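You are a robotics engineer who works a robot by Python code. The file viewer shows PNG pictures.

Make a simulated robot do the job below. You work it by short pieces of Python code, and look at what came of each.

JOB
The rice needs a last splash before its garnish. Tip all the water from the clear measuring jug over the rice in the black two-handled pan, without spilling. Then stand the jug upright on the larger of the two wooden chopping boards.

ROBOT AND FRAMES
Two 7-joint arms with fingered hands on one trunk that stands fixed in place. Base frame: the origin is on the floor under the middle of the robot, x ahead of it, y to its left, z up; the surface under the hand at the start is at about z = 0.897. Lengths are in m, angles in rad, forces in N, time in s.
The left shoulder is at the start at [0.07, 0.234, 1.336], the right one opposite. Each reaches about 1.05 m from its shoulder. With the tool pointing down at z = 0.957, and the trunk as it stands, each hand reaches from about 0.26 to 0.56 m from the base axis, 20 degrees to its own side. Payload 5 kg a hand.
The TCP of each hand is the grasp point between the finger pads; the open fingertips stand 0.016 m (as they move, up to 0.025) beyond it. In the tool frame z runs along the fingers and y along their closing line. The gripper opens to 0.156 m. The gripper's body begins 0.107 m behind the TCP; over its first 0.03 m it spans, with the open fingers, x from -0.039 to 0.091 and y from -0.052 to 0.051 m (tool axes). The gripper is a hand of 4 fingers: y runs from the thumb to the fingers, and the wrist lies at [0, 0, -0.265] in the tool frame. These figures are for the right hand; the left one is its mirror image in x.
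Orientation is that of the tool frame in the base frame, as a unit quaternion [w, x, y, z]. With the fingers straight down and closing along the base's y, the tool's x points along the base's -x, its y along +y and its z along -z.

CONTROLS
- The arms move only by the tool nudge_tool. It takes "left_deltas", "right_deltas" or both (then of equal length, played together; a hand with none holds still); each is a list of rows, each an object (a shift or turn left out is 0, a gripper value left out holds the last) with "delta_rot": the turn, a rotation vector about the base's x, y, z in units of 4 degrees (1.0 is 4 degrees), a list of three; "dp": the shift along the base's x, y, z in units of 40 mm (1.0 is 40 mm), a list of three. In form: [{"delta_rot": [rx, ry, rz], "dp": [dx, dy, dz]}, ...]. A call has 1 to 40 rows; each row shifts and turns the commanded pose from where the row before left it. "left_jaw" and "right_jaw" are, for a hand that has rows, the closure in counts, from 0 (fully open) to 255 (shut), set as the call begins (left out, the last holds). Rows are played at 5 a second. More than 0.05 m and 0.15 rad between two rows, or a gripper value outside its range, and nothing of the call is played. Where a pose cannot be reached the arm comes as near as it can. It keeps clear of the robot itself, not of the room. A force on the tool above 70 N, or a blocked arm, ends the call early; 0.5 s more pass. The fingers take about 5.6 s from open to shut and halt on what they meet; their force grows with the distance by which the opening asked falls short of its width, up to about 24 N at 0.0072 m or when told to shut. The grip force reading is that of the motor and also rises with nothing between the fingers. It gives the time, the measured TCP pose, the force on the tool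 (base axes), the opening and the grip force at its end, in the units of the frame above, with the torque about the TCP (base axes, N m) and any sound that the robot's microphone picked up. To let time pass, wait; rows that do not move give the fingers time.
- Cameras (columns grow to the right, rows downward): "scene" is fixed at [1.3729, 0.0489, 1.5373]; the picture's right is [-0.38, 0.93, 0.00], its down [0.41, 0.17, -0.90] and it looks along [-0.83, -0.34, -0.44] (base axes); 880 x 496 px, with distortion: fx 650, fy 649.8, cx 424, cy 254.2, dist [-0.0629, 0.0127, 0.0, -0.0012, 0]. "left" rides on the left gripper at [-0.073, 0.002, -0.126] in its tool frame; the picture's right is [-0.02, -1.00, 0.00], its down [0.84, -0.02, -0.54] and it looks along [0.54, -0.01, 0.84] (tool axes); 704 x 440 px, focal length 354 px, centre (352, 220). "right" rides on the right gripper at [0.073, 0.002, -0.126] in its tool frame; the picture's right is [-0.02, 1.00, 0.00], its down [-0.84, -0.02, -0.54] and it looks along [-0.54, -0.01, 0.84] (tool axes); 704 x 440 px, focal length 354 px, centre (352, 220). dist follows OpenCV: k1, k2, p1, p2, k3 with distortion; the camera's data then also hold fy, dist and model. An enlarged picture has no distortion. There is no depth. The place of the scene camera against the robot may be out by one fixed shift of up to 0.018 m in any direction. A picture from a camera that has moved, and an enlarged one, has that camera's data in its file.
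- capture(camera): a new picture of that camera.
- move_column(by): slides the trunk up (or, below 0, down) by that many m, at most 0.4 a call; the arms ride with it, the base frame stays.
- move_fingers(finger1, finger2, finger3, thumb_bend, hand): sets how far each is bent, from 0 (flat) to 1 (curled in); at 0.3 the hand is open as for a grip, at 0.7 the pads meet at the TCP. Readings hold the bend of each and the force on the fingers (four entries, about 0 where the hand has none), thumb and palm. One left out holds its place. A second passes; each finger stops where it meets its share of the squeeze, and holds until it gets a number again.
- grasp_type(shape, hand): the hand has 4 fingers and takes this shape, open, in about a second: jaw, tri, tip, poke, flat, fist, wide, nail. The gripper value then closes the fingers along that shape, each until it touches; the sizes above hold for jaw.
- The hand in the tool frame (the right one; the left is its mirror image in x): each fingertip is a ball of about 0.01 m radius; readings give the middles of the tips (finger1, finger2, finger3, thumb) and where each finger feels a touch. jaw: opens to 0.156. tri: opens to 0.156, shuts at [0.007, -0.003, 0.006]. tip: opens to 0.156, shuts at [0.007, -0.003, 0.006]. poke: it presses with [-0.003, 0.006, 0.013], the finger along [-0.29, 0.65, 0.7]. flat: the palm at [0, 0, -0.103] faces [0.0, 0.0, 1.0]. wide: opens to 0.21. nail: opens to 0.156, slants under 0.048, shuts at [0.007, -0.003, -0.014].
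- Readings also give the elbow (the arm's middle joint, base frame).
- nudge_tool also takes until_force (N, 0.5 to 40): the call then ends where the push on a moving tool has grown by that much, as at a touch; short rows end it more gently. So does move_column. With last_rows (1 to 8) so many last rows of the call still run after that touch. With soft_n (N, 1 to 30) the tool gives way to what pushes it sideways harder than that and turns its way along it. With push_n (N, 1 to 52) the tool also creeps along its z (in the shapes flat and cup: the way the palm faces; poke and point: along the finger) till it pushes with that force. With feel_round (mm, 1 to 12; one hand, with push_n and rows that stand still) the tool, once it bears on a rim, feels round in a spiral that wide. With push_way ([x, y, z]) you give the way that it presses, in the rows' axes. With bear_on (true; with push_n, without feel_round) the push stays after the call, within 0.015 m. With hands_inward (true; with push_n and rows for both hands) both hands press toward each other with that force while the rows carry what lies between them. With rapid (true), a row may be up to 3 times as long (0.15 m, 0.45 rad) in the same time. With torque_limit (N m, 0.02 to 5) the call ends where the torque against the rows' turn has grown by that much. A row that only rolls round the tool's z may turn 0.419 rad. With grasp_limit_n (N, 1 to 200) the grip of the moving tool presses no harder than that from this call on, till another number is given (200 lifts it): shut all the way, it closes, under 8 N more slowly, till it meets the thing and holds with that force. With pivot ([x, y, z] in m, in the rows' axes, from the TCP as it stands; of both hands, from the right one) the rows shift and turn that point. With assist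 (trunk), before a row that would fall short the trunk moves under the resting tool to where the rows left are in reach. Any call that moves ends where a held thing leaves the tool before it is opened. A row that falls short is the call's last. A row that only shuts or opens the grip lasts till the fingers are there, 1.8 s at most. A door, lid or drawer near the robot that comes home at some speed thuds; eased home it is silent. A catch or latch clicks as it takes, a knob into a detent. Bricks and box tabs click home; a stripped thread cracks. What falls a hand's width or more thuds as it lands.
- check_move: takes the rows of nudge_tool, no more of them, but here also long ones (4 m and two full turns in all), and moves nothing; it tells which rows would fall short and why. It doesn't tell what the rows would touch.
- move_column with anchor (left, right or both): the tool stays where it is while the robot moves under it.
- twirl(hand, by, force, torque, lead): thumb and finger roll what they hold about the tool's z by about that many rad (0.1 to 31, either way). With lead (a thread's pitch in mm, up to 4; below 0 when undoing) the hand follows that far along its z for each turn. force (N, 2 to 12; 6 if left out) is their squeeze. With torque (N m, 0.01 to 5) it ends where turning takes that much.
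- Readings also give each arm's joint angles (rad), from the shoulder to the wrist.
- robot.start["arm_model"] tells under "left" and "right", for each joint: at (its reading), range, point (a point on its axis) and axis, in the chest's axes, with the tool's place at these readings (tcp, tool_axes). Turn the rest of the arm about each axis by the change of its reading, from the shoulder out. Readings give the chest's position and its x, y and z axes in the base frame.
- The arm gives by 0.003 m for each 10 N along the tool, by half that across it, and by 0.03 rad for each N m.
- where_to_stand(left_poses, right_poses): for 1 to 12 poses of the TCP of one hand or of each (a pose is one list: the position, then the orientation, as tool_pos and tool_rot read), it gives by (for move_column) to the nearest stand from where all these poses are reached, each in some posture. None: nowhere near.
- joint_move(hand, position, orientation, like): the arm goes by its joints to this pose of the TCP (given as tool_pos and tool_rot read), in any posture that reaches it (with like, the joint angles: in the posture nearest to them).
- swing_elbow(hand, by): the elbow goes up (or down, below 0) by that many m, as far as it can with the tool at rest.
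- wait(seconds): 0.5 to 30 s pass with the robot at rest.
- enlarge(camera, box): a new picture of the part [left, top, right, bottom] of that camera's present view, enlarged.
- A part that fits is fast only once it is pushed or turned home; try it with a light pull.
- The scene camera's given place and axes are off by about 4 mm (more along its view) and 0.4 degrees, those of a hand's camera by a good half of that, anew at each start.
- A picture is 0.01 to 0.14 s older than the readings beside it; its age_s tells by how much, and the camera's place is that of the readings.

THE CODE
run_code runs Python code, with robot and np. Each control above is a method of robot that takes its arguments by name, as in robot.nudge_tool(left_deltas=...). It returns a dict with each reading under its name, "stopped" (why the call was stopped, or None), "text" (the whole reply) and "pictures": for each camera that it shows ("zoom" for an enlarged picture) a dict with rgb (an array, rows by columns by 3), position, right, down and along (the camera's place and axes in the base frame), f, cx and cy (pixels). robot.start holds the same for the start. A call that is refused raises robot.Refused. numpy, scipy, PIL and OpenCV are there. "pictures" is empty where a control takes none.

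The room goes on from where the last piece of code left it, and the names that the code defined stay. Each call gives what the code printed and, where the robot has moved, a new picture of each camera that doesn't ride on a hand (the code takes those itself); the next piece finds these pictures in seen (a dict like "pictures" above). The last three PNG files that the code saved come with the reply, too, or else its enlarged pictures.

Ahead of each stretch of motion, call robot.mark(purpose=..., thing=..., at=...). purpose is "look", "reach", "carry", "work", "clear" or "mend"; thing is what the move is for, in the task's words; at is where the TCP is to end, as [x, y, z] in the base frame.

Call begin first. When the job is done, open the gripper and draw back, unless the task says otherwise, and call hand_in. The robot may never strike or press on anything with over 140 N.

Request:
begin()

```text
The code runs in /workdir/runs/start0.
time: 0.0
left_tool_pos: [0.6072, -0.1152, 1.2305]
left_tool_rot: [0.0, 0.0, 1.0, 0.0]
left_wrist_force: [0.6, 0.3, -0.7]
left_torque: [-0.05, 0.02, -0.03]
left_finger_gap: 0.156
left_grip_force: 0.1
left_shape: jaw
left_bend: [0.3, 0.3, 0.3, 0.3]
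left_finger forces: [0.0, 0.1, 0.0, 0.0, 0.0, 0.0]
left_fingertips: [[-0.0214, 0.0879, 0.0058], [0.0231, 0.0878, 0.0056], [0.0219, -0.0885, 0.0059], [-0.0218, -0.0879, 0.0051]]
left_joint angles: [1.721, 0.143, -1.401, 1.134, -1.513, 1.806, -0.56]
left_elbow: [0.4172, 0.2532, 1.3941]
right_tool_pos: [0.4735, -0.57, 1.2501]
right_tool_rot: [0.0, -0.001, 1.0, 0.001]
right_wrist_force: [-0.2, -0.1, 0.5]
right_torque: [0.01, -0.01, -0.04]
right_finger_gap: 0.1559
right_grip_force: 0.0
right_shape: jaw
right_bend: [0.3, 0.3, 0.3, 0.3]
right_finger forces: [0.1, 0.0, 0.0, 0.0, 0.0, 0.0]
right_fingertips: [[0.0219, 0.0871, 0.006], [-0.0217, 0.0871, 0.0062], [-0.022, -0.0871, 0.0058], [0.0223, -0.0873, 0.0061]]
right_joint angles: [0.6, 1.749, -0.333, 1.574, -1.417, 1.843, 1.515]
right_elbow: [0.0638, -0.5811, 1.3979]
trunk travel left (down, up): [-0.722, 0.218]
chest position: [0.0002, -0.0014, 1.3357]
chest axes: [[1.0, 0.0002, -0.0002], [-0.0002, 1.0, 0.0003], [0.0002, -0.0003, 1.0]]
at 0 s; pictures: scene
```

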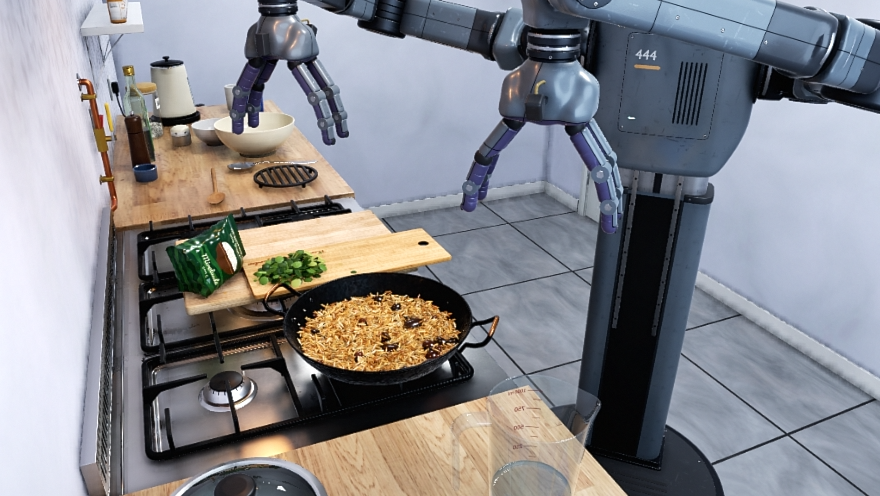

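```python
from PIL import Image
import json
print(robot.start.keys())
print(robot.start['arm_model'])
P={}
for c in ['scene','left','right']:
    r=robot.capture(camera=c)
    p=r['pictures'][c]
    P[c]=p
    print(c,{k:v for k,v in p.items() if k!='rgb'})
    im=Image.fromarray(p['rgb']); im=im.resize((im.width*2,im.height*2),Image.LANCZOS); im.save(c+'0.png')
```

```text
dict_keys(['stopped', 'text', 'time', 'left_tool_pos', 'left_tool_rot', 'left_wrist_force', 'left_torque', 'left_finger_gap', 'left_grip_force', 'left_shape', 'left_bend', 'left_finger forces', 'left_fingertips', 'left_joint angles', 'left_elbow', 'right_tool_pos', 'right_tool_rot', 'right_wrist_force', 'right_torque', 'right_finger_gap', 'right_grip_force', 'right_shape', 'right_bend', 'right_finger forces', 'right_fingertips', 'right_joint angles', 'right_elbow', 'trunk travel left (down, up)', 'chest position', 'chest axes', 'pictures', 'arm_model'])
{'left': {'at': [1.72142, 0.14382, -1.40132, 1.13481, -1.51407, 1.80607, -0.56008], 'range': [[-1.15192, 2.96706], [-0.40143, 2.56563], [-2.56563, 2.56563], [0.03491, 2.51327], [-2.86234, 2.86234], [-2.00713, 2.00713], [-3.00197, 3.00197]], 'point': [[0.0698, 0.1574, 0.0], [0.0698, 0.234, 0.0], [0.1729, 0.2491, 0.0157], [0.4174, 0.2523, 0.0584], [0.5148, 0.1587, 0.0918], [0.6059, -0.114, 0.1588], [0.6059, -0.1141, 0.1038]], 'axis': [[0.0, -1.0, 0.0003], [-0.1501, 0.0003, 0.9887], [-0.9785, -0.1433, -0.1485], [0.1719, -0.1672, -0.9708], [-0.5168, 0.8237, -0.2333], [0.8471, 0.5315, 0.0], [-0.0001, 0.0002, 1.0]], 'slides': [False, False, False, False, False, False, False], 'tcp': [0.6059, -0.1141, -0.1058], 'tool_axes': [[-1.0, -0.0002, -0.0001], [-0.0002, 1.0, -0.0002], [0.0001, -0.0002, -1.0]]}, 'right': {'at': [0.60022, 1.74952, -0.33249, 1.57446, -1.41703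, 1.84237, 1.51407], 'range': [[-1.15192, 2.96706], [-0.40143, 2.56563], [-2.56563, 2.56563], [0.03491, 2.51327], [-2.86234, 2.86234], [-2.00713, 2.00713], [-3.00197, 3.00197]], 'point': [[0.0698, -0.1566, 0.0001], [0.0698, -0.2332, 0.0002], [0.0592, -0.3369, 0.0156], [0.0661, -0.5809, 0.0606], [0.193, -0.6206, 0.1018], [0.4732, -0.5685, 0.1789], [0.4732, -0.5685, 0.1239]], 'axis': [[0.0, -1.0, 0.0003], [-0.8251, -0.0002, -0.5649], [-0.1004, -0.984, 0.1469], [-0.2562, 0.1682, 0.9519], [0.9618, -0.0544, 0.2684], [0.0565, 0.9984, -0.0003], [0.0002, -0.0003, -1.0]], 'slides': [False, False, False, False, False, False, False], 'tcp': [0.4732, -0.5685, -0.0857], 'tool_axes': [[-1.0, -0.0001, -0.0002], [-0.0001, 1.0, -0.0003], [0.0002, -0.0003, -1.0]]}}
scene {'position': array([1.3729, 0.0489, 1.5373]), 'right': array([-0.3789,  0.9255,  0.    ]), 'down': array([ 0.4109,  0.1682, -0.896 ]), 'along': array([-0.8292, -0.3395, -0.444 ]), 'f': 650.0, 'cx': 424.0, 'cy': 254.2, 'fy': 649.8, 'dist': array([-0.0629,  0.0127,  0.    , -0.0012,  0.    ]), 'model': 'radial', 'age_s': 0.017}
left {'position': array([ 0.6798, -0.1129,  1.3551]), 'right': array([ 0.0233, -0.9997,  0.    ]), 'down': array([-0.8384, -0.0195,  0.5447]), 'along': array([-0.5445, -0.0127, -0.8386]), 'f': 354.3, 'cx': 352.0, 'cy': 220.0, 'age_s': 0.021}
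right {'position': array([ 0.4017, -0.566 ,  1.376 ]), 'right': array([2.410e-02, 9.997e-01, 4.000e-04]), 'down': array([ 0.8383, -0.0204,  0.5448]), 'along': array([ 0.5447, -0.0128, -0.8385]), 'f': 354.3, 'cx': 352.0, 'cy': 220.0, 'age_s': 0.041}
at 0 s; pictures: scene0.png, left0.png, right0.png
```

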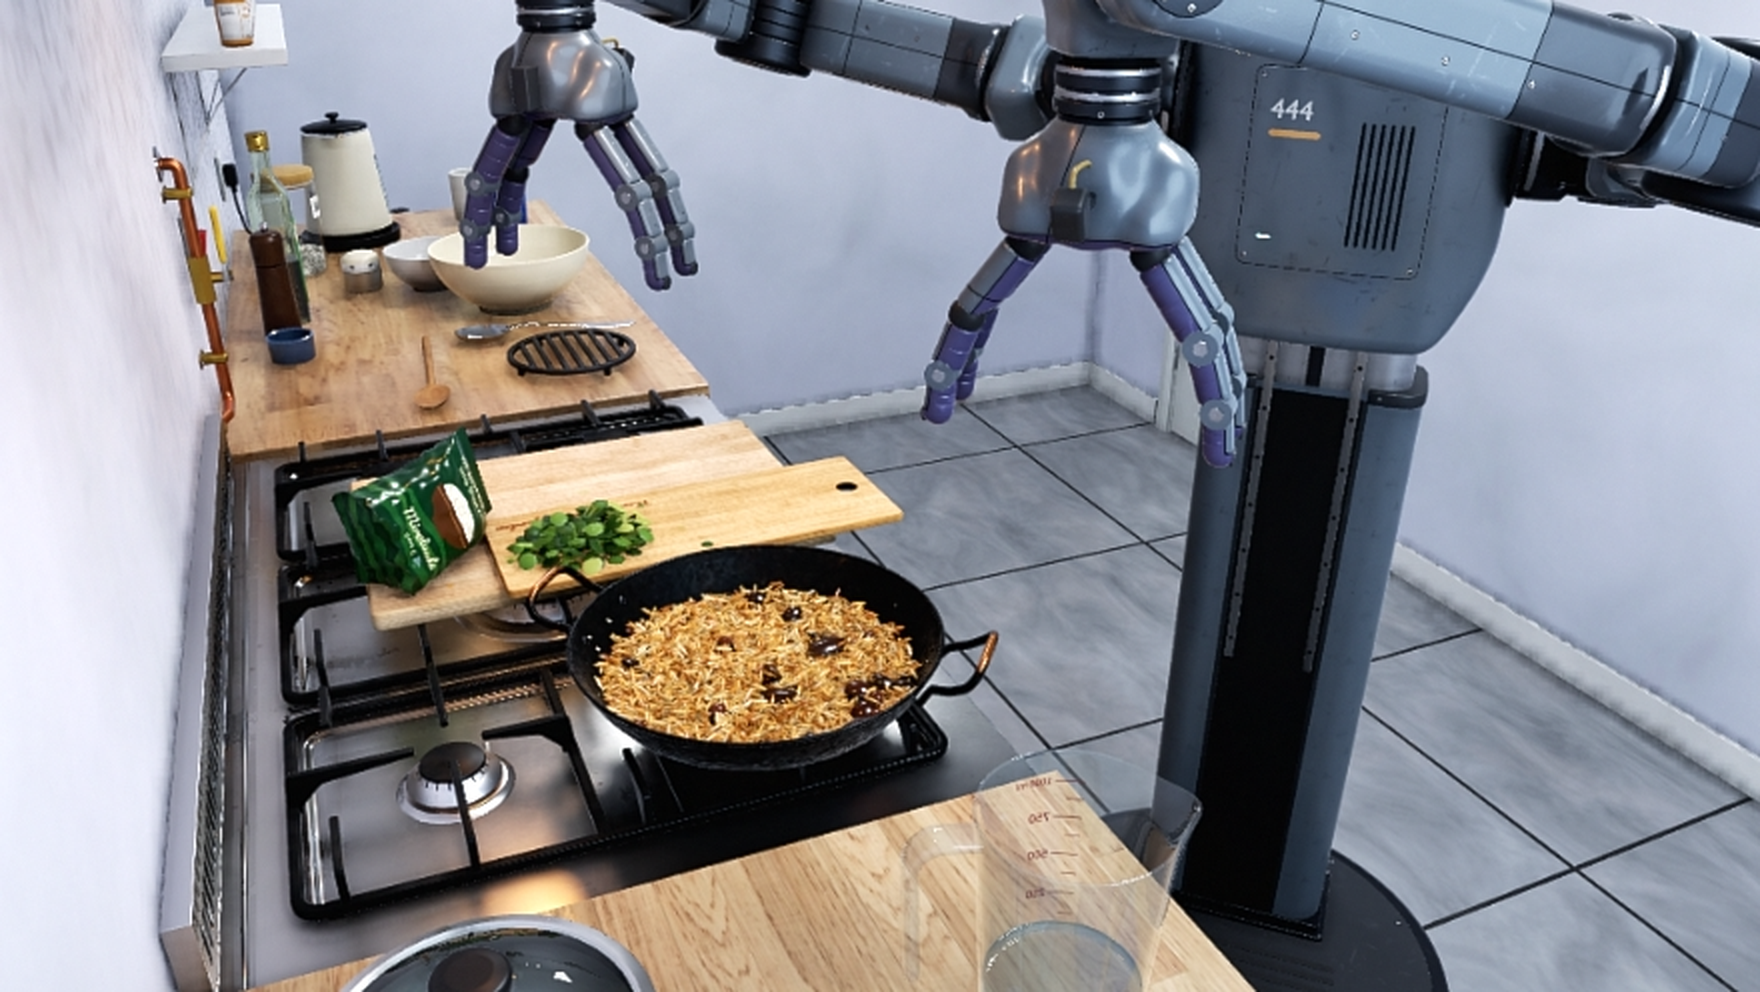

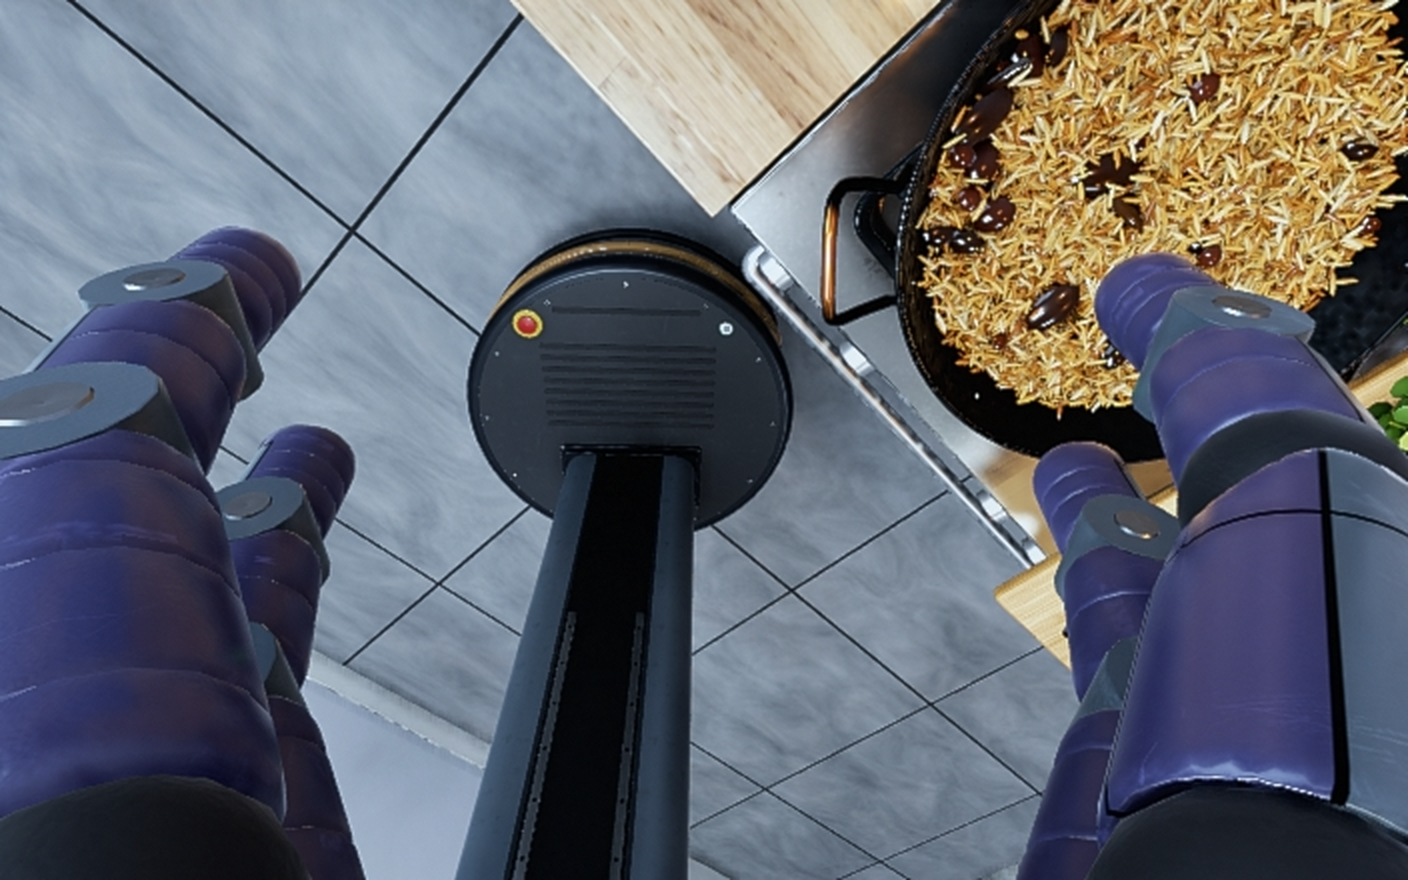

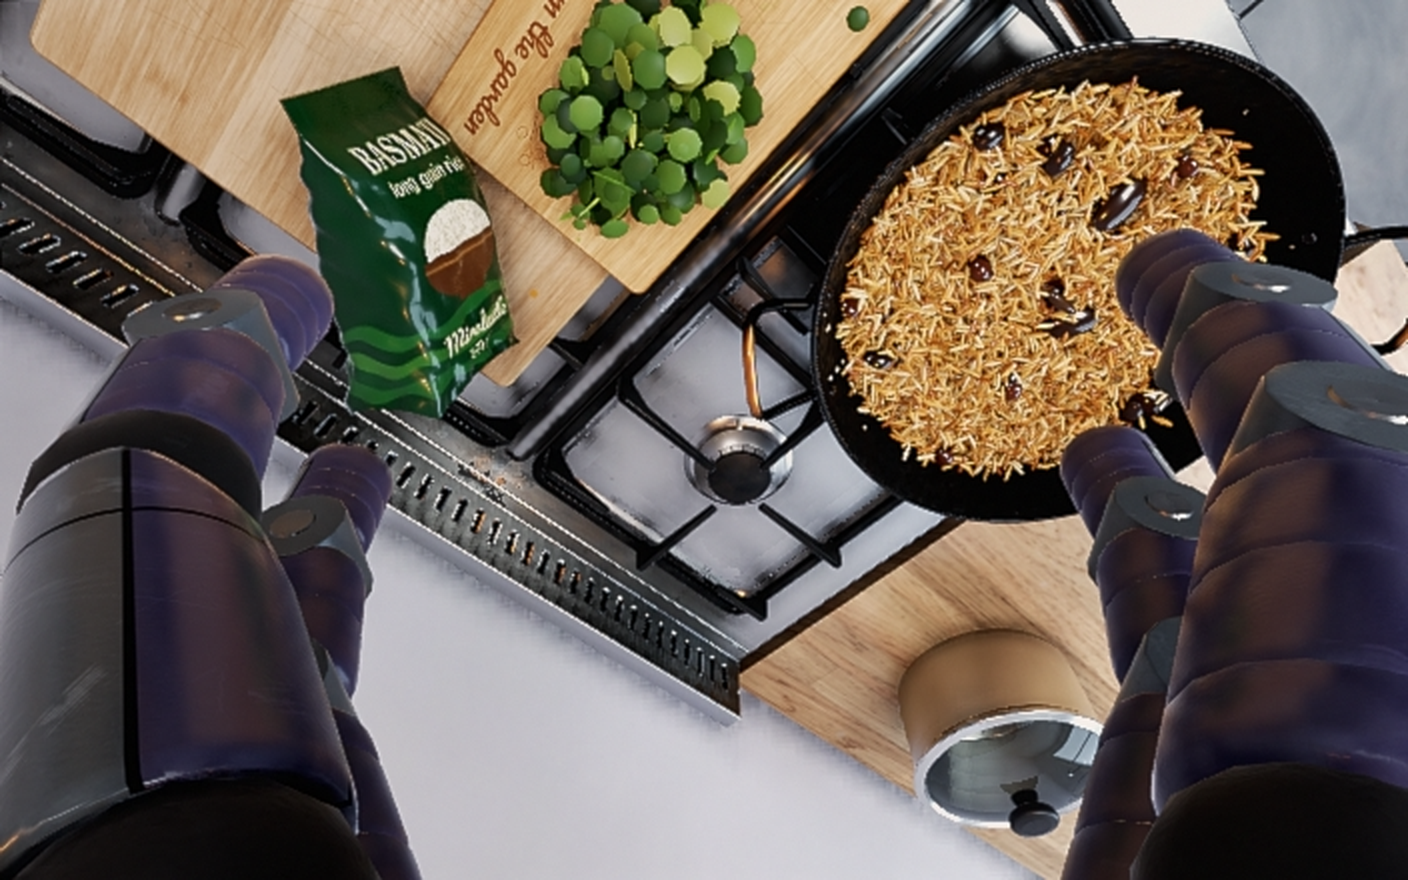

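```python
import cv2
from scipy.spatial.transform import Rotation as Rot
def ray(p,u,v):
    f=p['f']; fy=p.get('fy',f)
    if 'dist' in p and p['dist'] is not None:
        K=np.array([[f,0,p['cx']],[0,fy,p['cy']],[0,0,1]])
        xy=cv2.undistortPoints(np.array([[[u,v]]],float),K,np.array(p['dist'],float))[0,0]
    else:
        xy=np.array([(u-p['cx'])/f,(v-p['cy'])/fy])
    d=xy[0]*np.array(p['right'])+xy[1]*np.array(p['down'])+np.array(p['along'])
    return np.array(p['position']),d/np.linalg.norm(d)
def onz(p,u,v,z):
    o,d=ray(p,u,v); return o+d*(z-o[2])/d[2]
def proj(p,X):
    X=np.atleast_2d(X)-np.array(p['position'])
    c=np.stack([X@np.array(p['right']),X@np.array(p['down']),X@np.array(p['along'])],1)
    f=p['f']; fy=p.get('fy',f)
    K=np.array([[f,0,p['cx']],[0,fy,p['cy']],[0,0,1]])
    d=np.array(p['dist'],float) if p.get('dist') is not None else np.zeros(5)
    return cv2.projectPoints(c,np.zeros(3),np.zeros(3),K,d)[0][:,0]
def tri(*obs):
    A=np.zeros((3,3));b=np.zeros(3);rs=[]
    for p,u,v in obs:
        o,d=ray(p,u,v); M=np.eye(3)-np.outer(d,d); A+=M;b+=M@o; rs.append((o,M))
    X=np.linalg.solve(A,b)
    return X,[np.linalg.norm(M@(X-o)) for o,M in rs]
Z={}
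def zoom(name,cam,box):
    r=robot.enlarge(camera=cam,box=box); p=r['pictures']['zoom']; Z[name]=p
    Image.fromarray(p['rgb']).save(name+'.png'); print(name,p['rgb'].shape,{k:v for k,v in p.items() if k!='rgb'}); return p
zoom('jug','scene',[430,356,630,496]); zoom('boards','scene',[150,190,470,340]); zoom('pan','scene',[250,255,520,400])
```

```text
jug (497, 880, 3) {'position': array([1.3729, 0.0489, 1.5373]), 'right': array([-0.3789,  0.9255,  0.    ]), 'down': array([ 0.4109,  0.1682, -0.896 ]), 'along': array([-0.8292, -0.3395, -0.444 ]), 'f': 2250.4, 'cx': 66.9, 'cy': -353.2, 'age_s': 0.017}
boards (497, 880, 3) {'position': array([1.3729, 0.0489, 1.5373]), 'right': array([-0.3789,  0.9255,  0.    ]), 'down': array([ 0.4109,  0.1682, -0.896 ]), 'along': array([-0.8292, -0.3395, -0.444 ]), 'f': 1771.2, 'cx': 754.4, 'cy': 218.8, 'age_s': 0.017}
pan (497, 880, 3) {'position': array([1.3729, 0.0489, 1.5373]), 'right': array([-0.3789,  0.9255,  0.    ]), 'down': array([ 0.4109,  0.1682, -0.896 ]), 'along': array([-0.8292, -0.3395, -0.444 ]), 'f': 2105.3, 'cx': 567.1, 'cy': 9.5, 'age_s': 0.017}
at 0 s; pictures: jug.png, boards.png, pan.png
```

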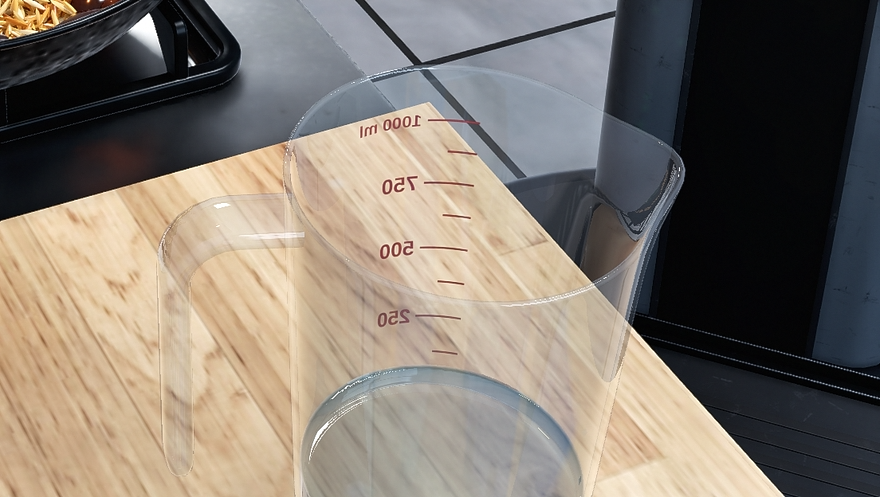

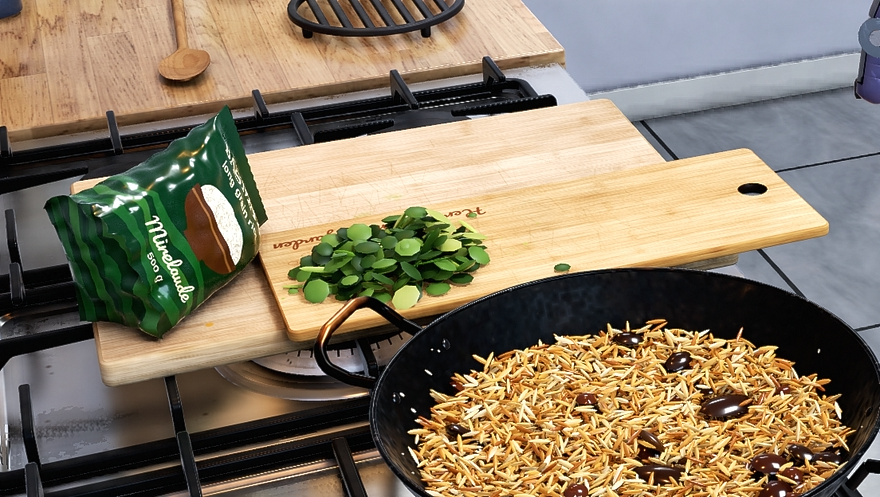

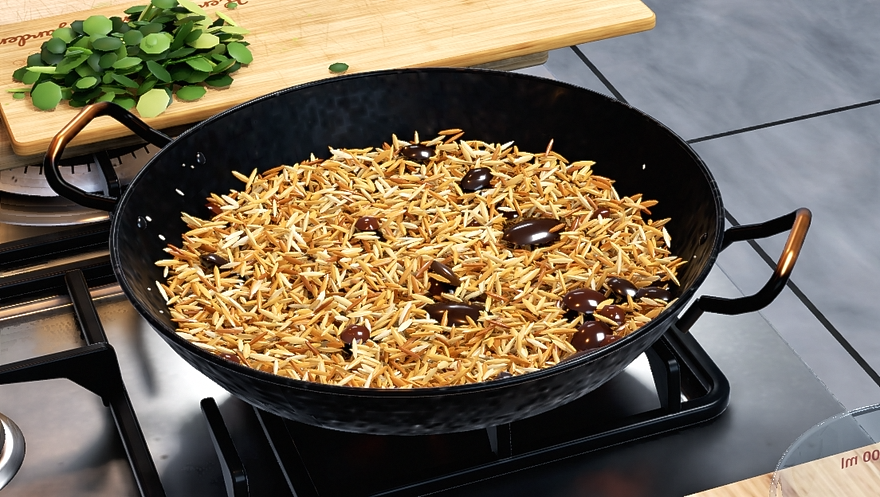

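```python
np.set_printoptions(precision=4,suppress=True)
L,R_,S=P['left'],P['right'],P['scene']
print('counter corner',tri((Z['jug'],430,102),(L,713/2,216/2)), onz(Z['jug'],430,102,.897),onz(L,713/2,216/2,.897))
print('date',tri((Z['pan'],535,232),(L,1053/2,305/2),(R_,1120/2,205/2)))
print('date LR',tri((L,1053/2,305/2),(R_,1120/2,205/2)))
print('leaf',tri((Z['boards'],562,267),(R_,858/2,18/2)))
print('small corner',tri((Z['boards'],292,336),(R_,638/2,293/2)))
print('large corner',tri((Z['boards'],104,372),(R_,505/2,386/2)))
print('large corner2',tri((Z['boards'],72,183),(R_,32/2,45/2)))
print('handle R', tri((Z['pan'],803,213),(L,829/2,318/2)), tri((Z['pan'],778,280),(L,833/2,200/2)))
zoom('jugtop','scene',[480,365,610,455]); zoom('jugbot','scene',[470,430,590,496]); zoom('jugh','scene',[435,400,535,496])
```

```text
counter corner (array([ 0.553 , -0.1158,  0.901 ]), [np.float64(0.005946345078723822), np.float64(0.005946345078723786)]) [ 0.5462 -0.111   0.897 ] [ 0.5533 -0.1216  0.897 ]
date (array([ 0.5194, -0.3231,  0.9497]), [np.float64(0.004814096793030718), np.float64(0.004926243771768413), np.float64(0.0002344370520323012)])
date LR (array([ 0.5194, -0.3259,  0.9534]), [np.float64(0.0014614793665192849), np.float64(0.0014614793665192255)])
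leaf (array([ 0.419 , -0.4875,  0.9615]), [np.float64(0.0014948074255885712), np.float64(0.0014948074255886389)])
small corner (array([ 0.563 , -0.6095,  0.9574]), [np.float64(0.0014511896081459735), np.float64(0.0014511896081458424)])
large corner (array([ 0.6315, -0.7065,  0.9469]), [np.float64(0.001984798457981912), np.float64(0.001984798457981686)])
large corner2 (array([ 0.4212, -0.9159,  0.952 ]), [np.float64(0.002024387808095025), np.float64(0.0020243878080947863)])
handle R (array([ 0.5275, -0.1792,  0.9981]), [np.float64(0.004847551869708187), np.float64(0.004847551869708144)]) (array([ 0.5901, -0.1729,  0.9999]), [np.float64(0.005260003433683205), np.float64(0.005260003433683165)])
jugtop (497, 880, 3) {'position': array([1.3729, 0.0489, 1.5373]), 'right': array([-0.3789,  0.9255,  0.    ]), 'down': array([ 0.4109,  0.1682, -0.896 ]), 'along': array([-0.8292, -0.3395, -0.444 ]), 'f': 3508.5, 'cx': -220.1, 'cy': -599.7, 'age_s': 0.017}
jugbot (497, 880, 3) {'position': array([1.3729, 0.0489, 1.5373]), 'right': array([-0.3789,  0.9255,  0.    ]), 'down': array([ 0.4109,  0.1682, -0.896 ]), 'along': array([-0.8292, -0.3395, -0.444 ]), 'f': 4686.3, 'cx': -334.2, 'cy': -1272.1, 'age_s': 0.017}
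jugh (497, 880, 3) {'position': array([1.3729, 0.0489, 1.5373]), 'right': array([-0.3789,  0.9255,  0.    ]), 'down': array([ 0.4109,  0.1682, -0.896 ]), 'along': array([-0.8292, -0.3395, -0.444 ]), 'f': 3292.3, 'cx': 127.3, 'cy': -741.4, 'age_s': 0.017}
at 0 s; pictures: jugtop.png, jugbot.png, jugh.png
```

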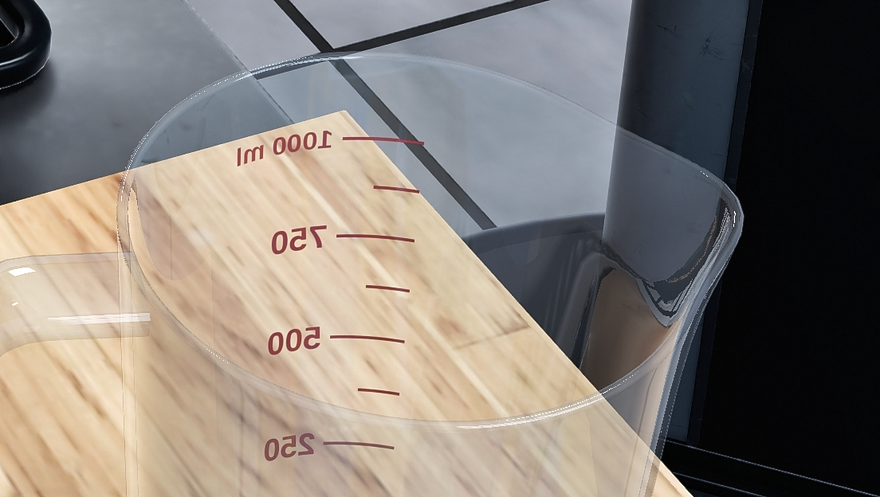

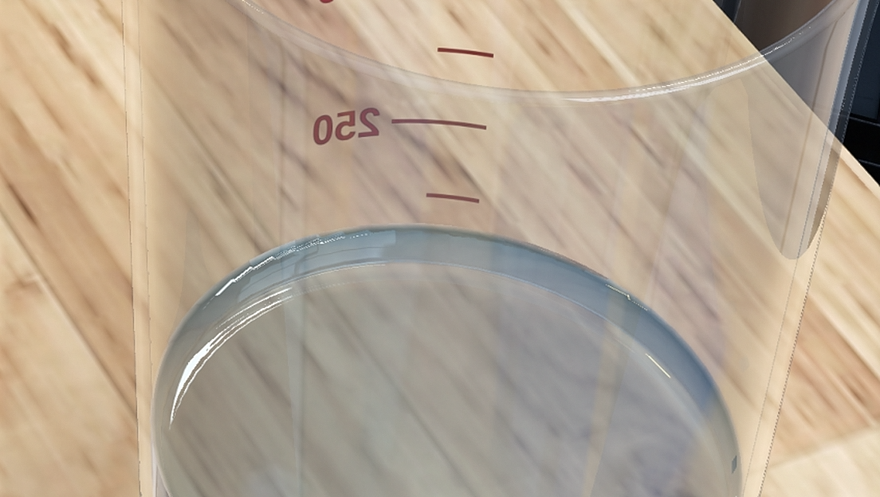

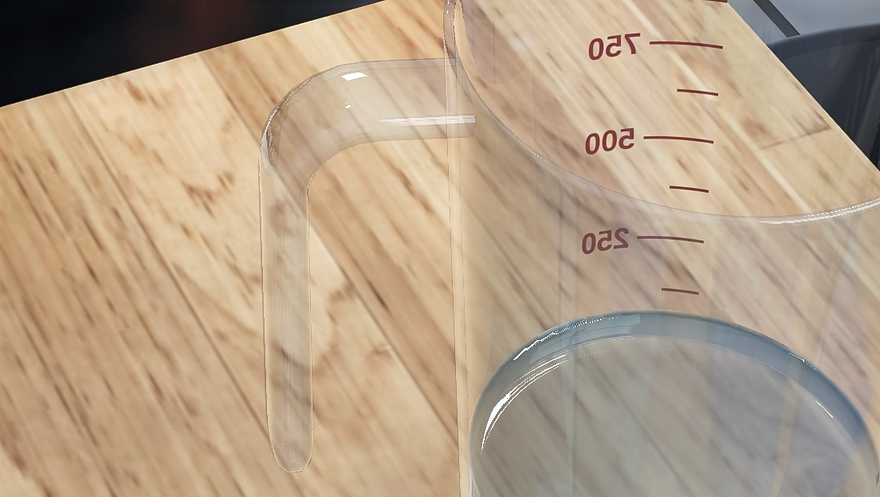

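```python
st=robot.start
def Rq(q): return Rot.from_quat([q[1],q[2],q[3],q[0]])
def qR(R):
    x,y,z,w=R.as_quat(); return [float(w),float(x),float(y),float(z)]
from PIL import ImageDraw
tips={}
for h,box in [('left',[450,140,640,245]),('right',[220,75,360,155])]:
    tips[h]=Rq(st[h+'_tool_rot']).apply(st[h+'_fingertips'])+np.array(st[h+'_tool_pos'])
    p=zoom('tips'+h,'scene',box)
    uv=proj(p,tips[h]); print(uv)
    im=Image.fromarray(p['rgb']).resize((1760,994),Image.LANCZOS); d=ImageDraw.Draw(im)
    for (u,v),X in zip(uv,tips[h]):
        r=0.01*p['f']/((X-p['position'])@p['along'])
        d.ellipse([2*(u-r),2*(v-r),2*(u+r),2*(v+r)],outline='red')
    im.save('tips'+h+'.png')
```

```text
tipsleft (497, 880, 3) {'position': array([1.3729, 0.0489, 1.5373]), 'right': array([-0.3789,  0.9255,  0.    ]), 'down': array([ 0.4109,  0.1682, -0.896 ]), 'along': array([-0.8292, -0.3395, -0.444 ]), 'f': 2976.6, 'cx': -119.3, 'cy': 533.6, 'age_s': 0.017}
[[685.8894 386.7946]
 [710.6198 326.2073]
 [ 99.9253 242.1616]
 [ 52.8709 290.7918]]
tipsright (497, 880, 3) {'position': array([1.3729, 0.0489, 1.5373]), 'right': array([-0.3789,  0.9255,  0.    ]), 'down': array([ 0.4109,  0.1682, -0.896 ]), 'along': array([-0.8292, -0.3395, -0.444 ]), 'f': 3957.8, 'cx': 1261.8, 'cy': 1102.6, 'age_s': 0.017}
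[[734.9605 345.7023]
 [654.0117 388.4043]
 [104.0364 321.6403]
 [199.4105 284.3443]]
at 0 s; pictures: tipsleft.png, tipsright.png
```

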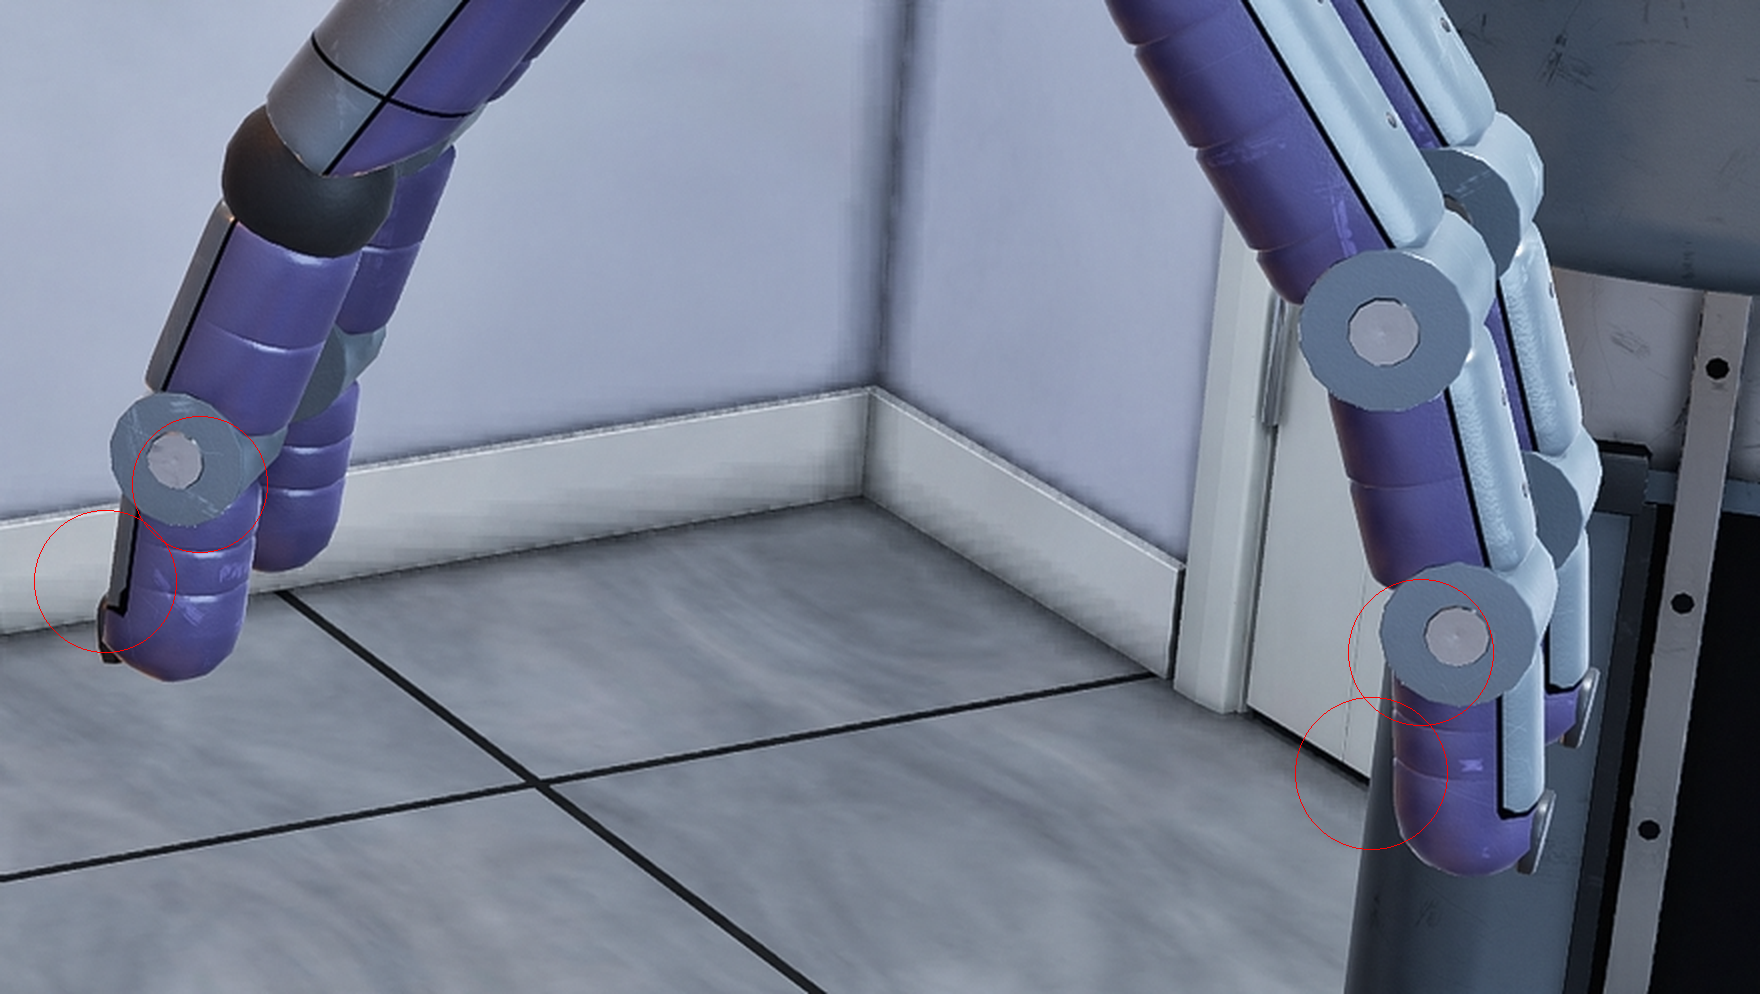

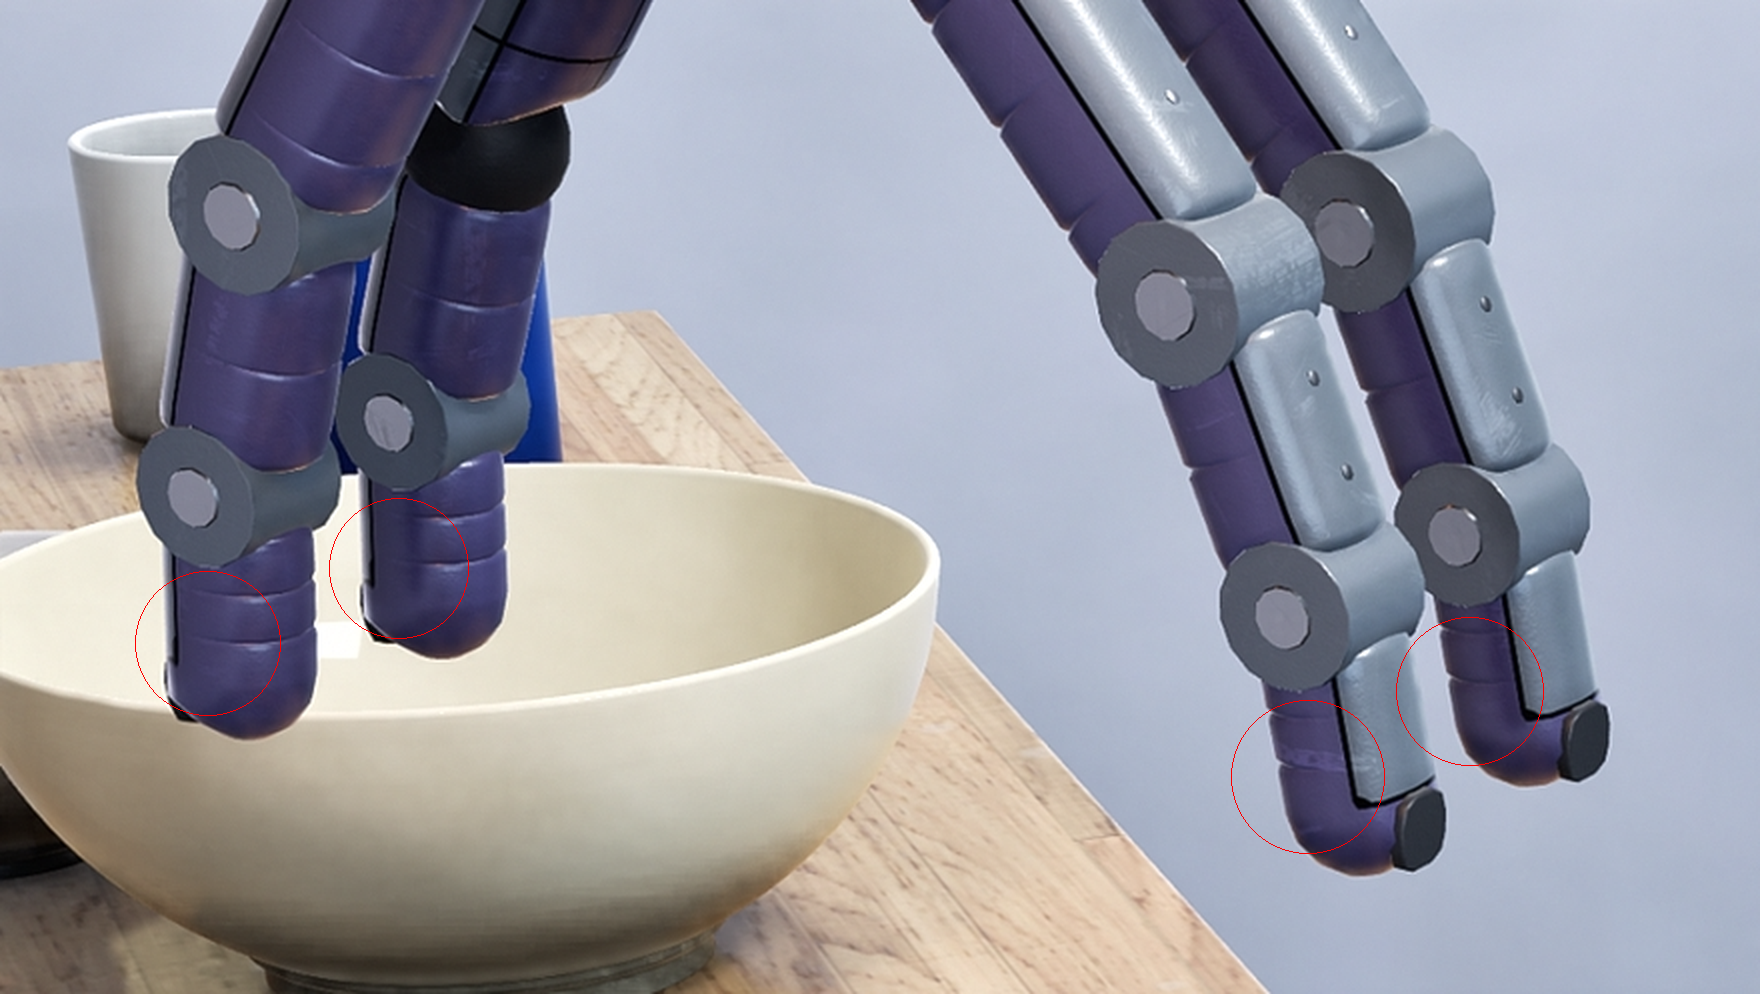

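```python
from scipy.optimize import least_squares
def corr(p,x):
    q=dict(p); Rr=Rot.from_rotvec(x[3:6]); q['position']=np.array(p['position'])+x[:3]
    for k in ['right','down','along']: q[k]=Rr.apply(p[k])
    return q
ol=np.array([(1468,800),(1520,678),(272,507),(174,613)])/2
orr=np.array([(1524,715),(1360,801),(245,668),(438,591)])/2
common=[[('jug',430,102),('L',713/2,216/2)],[('pan',535,232),('L',1053/2,305/2),('R',1120/2,205/2)],[('boards',562,267),('R',858/2,18/2)],
[('boards',292,336),('R',638/2,293/2)],[('boards',104,372),('R',505/2,386/2)],[('boards',72,183),('R',32/2,45/2)],[('pan',803,213),('L',829/2,318/2)],[('pan',367,226),('R',980/2,268/2),('L',1207/2,255/2)],[('pan',356,335),('R',1013/2,387/2),('L',1204/2,87/2)],[('pan',213,260),('R',878/2,360/2),('L',1359/2,149/2)]]
def res(x):
    r=[(proj(corr(Z['tipsleft'],x),tips['left'])-ol).ravel()/4,(proj(corr(Z['tipsright'],x),tips['right'])-orr).ravel()/4,x[:3]/0.012,x[3:6]/0.006,x[6:9]/0.002,x[9:12]/0.004,x[12:15]/.002,x[15:18]/.004]
    for c in common:
        obs=[(corr(L,x[6:12]) if n=='L' else corr(R_,x[12:18]) if n=='R' else corr(Z[n],x),u,v) for n,u,v in c]
        X,e=tri(*obs)
        for p,u,v in obs: r.append((proj(p,X)[0]-[u,v])/p['f']/0.003)
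    return np.concatenate(r)
sol=least_squares(res,np.zeros(18)); cal=sol.x; print(cal,sol.cost)
C=lambda p:corr(p,cal)
Lc,Rc=corr(L,cal[6:12]),corr(R_,cal[12:18])
for c in common:
    print(c[0],tri(*[(Lc if n=='L' else Rc if n=='R' else C(Z[n]),u,v) for n,u,v in c]))
# pan rim
pr=[(C(Z['pan']),u,v) for u,v in [(110,250),(135,185),(200,122),(300,83),(420,68),(540,79),(650,118),(712,180),(724,225),(690,300),(600,355),(400,393),(250,372),(150,322)]]+[(Rc,u/2,v/2) for u,v in [(813,350),(880,180),(1160,38),(1346,200),(1020,522),(870,470)]]+[(Lc,u/2,v/2) for u,v in [(896,260),(945,110),(1000,445)]]
def rp(x): return [np.linalg.norm(onz(p,u,v,x[2])[:2]-x[:2])-x[3] for p,u,v in pr]
s=least_squares(rp,[.56,-.37,.98,.15]); print('pan',s.x,np.array(s.fun))
pan=s.x
# jug
rim=[(C(Z['jugtop']),u,v) for u,v in [(118,215),(130,160),(180,103),(250,69),(330,53),(400,54),(480,67),(125,270),(200,358),(300,405),(400,424),(490,429),(560,415)]]
bot=[(C(Z['jugbot']),u,v) for u,v in [(152,420),(175,340),(230,278),(320,237),(410,225),(520,240),(620,283),(700,355),(738,450),(157,480)]]
for zb in [0.905,0.91,0.915]:
    def rj(x): return [np.linalg.norm(onz(p,u,v,x[2])[:2]-x[:2])-x[3] for p,u,v in rim]+[np.linalg.norm(onz(p,u,v,zb)[:2]-x[:2])-x[4] for p,u,v in bot]
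    s=least_squares(rj,[.8,-.05,1.05,.06,.05]); print('jug',zb,s.x,np.abs(s.fun).max(), 'spout',onz(C(Z['jugtop']),742,208,s.x[2]))
```

```text
[-0.0095 -0.013  -0.0039 -0.002   0.0021  0.0002 -0.0001 -0.0004  0.0009
 -0.0018  0.0009  0.0015  0.001  -0.0016 -0.0001 -0.0022 -0.0016 -0.003 ] 5.235589703284869
('jug', 430, 102) (array([ 0.5562, -0.1221,  0.911 ]), [np.float64(0.0007090021038626338), np.float64(0.0007090021038625609)])
('pan', 535, 232) (array([ 0.5202, -0.3284,  0.9541]), [np.float64(0.00035267766827353213), np.float64(8.470738023514181e-05), np.float64(0.00027704154933800906)])
('boards', 562, 267) (array([ 0.4213, -0.4928,  0.9691]), [np.float64(2.406886987665572e-05), np.float64(2.406886987651287e-05)])
('boards', 292, 336) (array([ 0.5629, -0.6132,  0.9642]), [np.float64(0.00020319380563082483), np.float64(0.0002031938056308783)])
('boards', 104, 372) (array([ 0.6306, -0.7092,  0.9535]), [np.float64(0.0004293892210319148), np.float64(0.0004293892210318135)])
('boards', 72, 183) (array([ 0.4223, -0.9162,  0.9584]), [np.float64(1.9870617431151533e-05), np.float64(1.9870617431270212e-05)])
('pan', 803, 213) (array([ 0.5302, -0.1845,  1.0049]), [np.float64(0.0003432677552353325), np.float64(0.0003432677552353824)])
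('pan', 367, 226) (array([ 0.5545, -0.4056,  0.9592]), [np.float64(0.0009297579105543992), np.float64(0.00041608950815918684), np.float64(0.0005921935353387749)])
('pan', 356, 335) (array([ 0.6394, -0.3682,  0.9576]), [np.float64(0.000743381677543436), np.float64(0.0014788516687156534), np.float64(0.0007944116496917381)])
('pan', 213, 260) (array([ 0.6137, -0.461 ,  0.9609]), [np.float64(0.0006883279469910582), np.float64(0.00031855906965697105), np.float64(0.0007453708473861429)])
pan [ 0.5792 -0.3629  0.9935  0.1471] [ 0.0018 -0.0017  0.0022  0.0026  0.0008 -0.0011 -0.0007 -0.001   0.0002
  0.002   0.0007  0.0007  0.0009  0.0022 -0.0011 -0.0023  0.0003  0.0003
 -0.0004 -0.0041 -0.0004 -0.0028  0.001 ]
jug 0.905 [ 0.7556 -0.0671  1.0379  0.0625  0.0511] 0.0015371638306089508 spout [ 0.7215 -0.0011  1.0379]
jug 0.91 [ 0.7604 -0.0663  1.0418  0.062   0.0507] 0.0015249342496697557 spout [ 0.7266 -0.0008  1.0418]
jug 0.915 [ 0.7653 -0.0655  1.0457  0.0615  0.0503] 0.0015127040975838266 spout [ 0.7318 -0.0005  1.0457]
at 0 s; pictures: none, as the robot has not moved
```

```python
jc=np.array([0.7604,-0.0663]); az=np.radians(117.3); sd=np.array([np.cos(az),np.sin(az),0]); n=np.array([-sd[1],sd[0],0])
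def onplane(p,u,v,P0,n):
    o,d=ray(p,u,v); return o+d*((P0-o)@n)/(d@n)
for nm,(u,v) in dict(top_in=(460,95),top_mid=(370,100),corner=(287,160),mid_out=(263,300),mid_in=(310,300),bot=(292,455)).items():
    X=onplane(C(Z['jugh']),u,v,np.r_[jc,1],n); print(nm,X,(X[:2]-jc)@sd[:2])
def topview(p,z,x0,x1,y0,y1,s=1200):
    xs=np.arange(x1,x0,-1/s); ys=np.arange(y1,y0,-1/s)
    XX,YY=np.meshgrid(xs,ys,indexing='ij'); uv=proj(p,np.stack([XX.ravel(),YY.ravel(),np.full(XX.size,z)],1)).reshape(*XX.shape,2).astype(np.float32)
    im=Image.fromarray(cv2.remap(p['rgb'],uv[...,0],uv[...,1],cv2.INTER_CUBIC)); d=ImageDraw.Draw(im)
    for x in np.arange(np.ceil(x0*10)/10,x1,.1): d.line([0,(x1-x)*s,im.width,(x1-x)*s],fill='cyan'); d.text((2,(x1-x)*s),'x%.1f'%x,fill='red')
    for y in np.arange(np.ceil(y0*10)/10,y1,.1): d.line([(y1-y)*s,0,(y1-y)*s,im.height],fill='cyan'); d.text(((y1-y)*s+2,2),'y%.1f'%y,fill='red')
    return im
topview(C(S),0.955,0.0,1.1,-1.1,0.15,900).save('top.png')
for nm,(u,v,z) in dict(L_far_front=(608,99,.955),L_front_meet=(666,161,.955),L_near_front=(738,256,.955),S_far_front=(750,148,.967),S_near_front=(829,226,.967),S_far_back=(258,236,.967),bag=(262,240,.97)).items(): print(nm,onz(C(Z['boards']),u,v,z))
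```

```text
top_in [ 0.7873 -0.1184  1.0288] -0.05861341404967466
top_mid [ 0.7968 -0.1369  1.0289] -0.07942008633119396
corner [ 0.8054 -0.1536  1.0127] -0.09819353996566571
mid_out [ 0.8077 -0.1579  0.9706] -0.10303243068420506
mid_in [ 0.8025 -0.1479  0.9697] -0.09184213416997183
bot [ 0.804  -0.1508  0.9203] -0.09508222882928288
L_far_front [ 0.1082 -0.6146  0.955 ]
L_front_meet [ 0.2066 -0.5143  0.955 ]
L_near_front [ 0.3358 -0.3983  0.955 ]
S_far_front [ 0.183 -0.452  0.967]
S_near_front [ 0.2893 -0.3468  0.967 ]
S_far_back [ 0.4573 -0.7172  0.967 ]
bag [ 0.4662 -0.7068  0.97  ]
at 0 s; pictures: top.png
```

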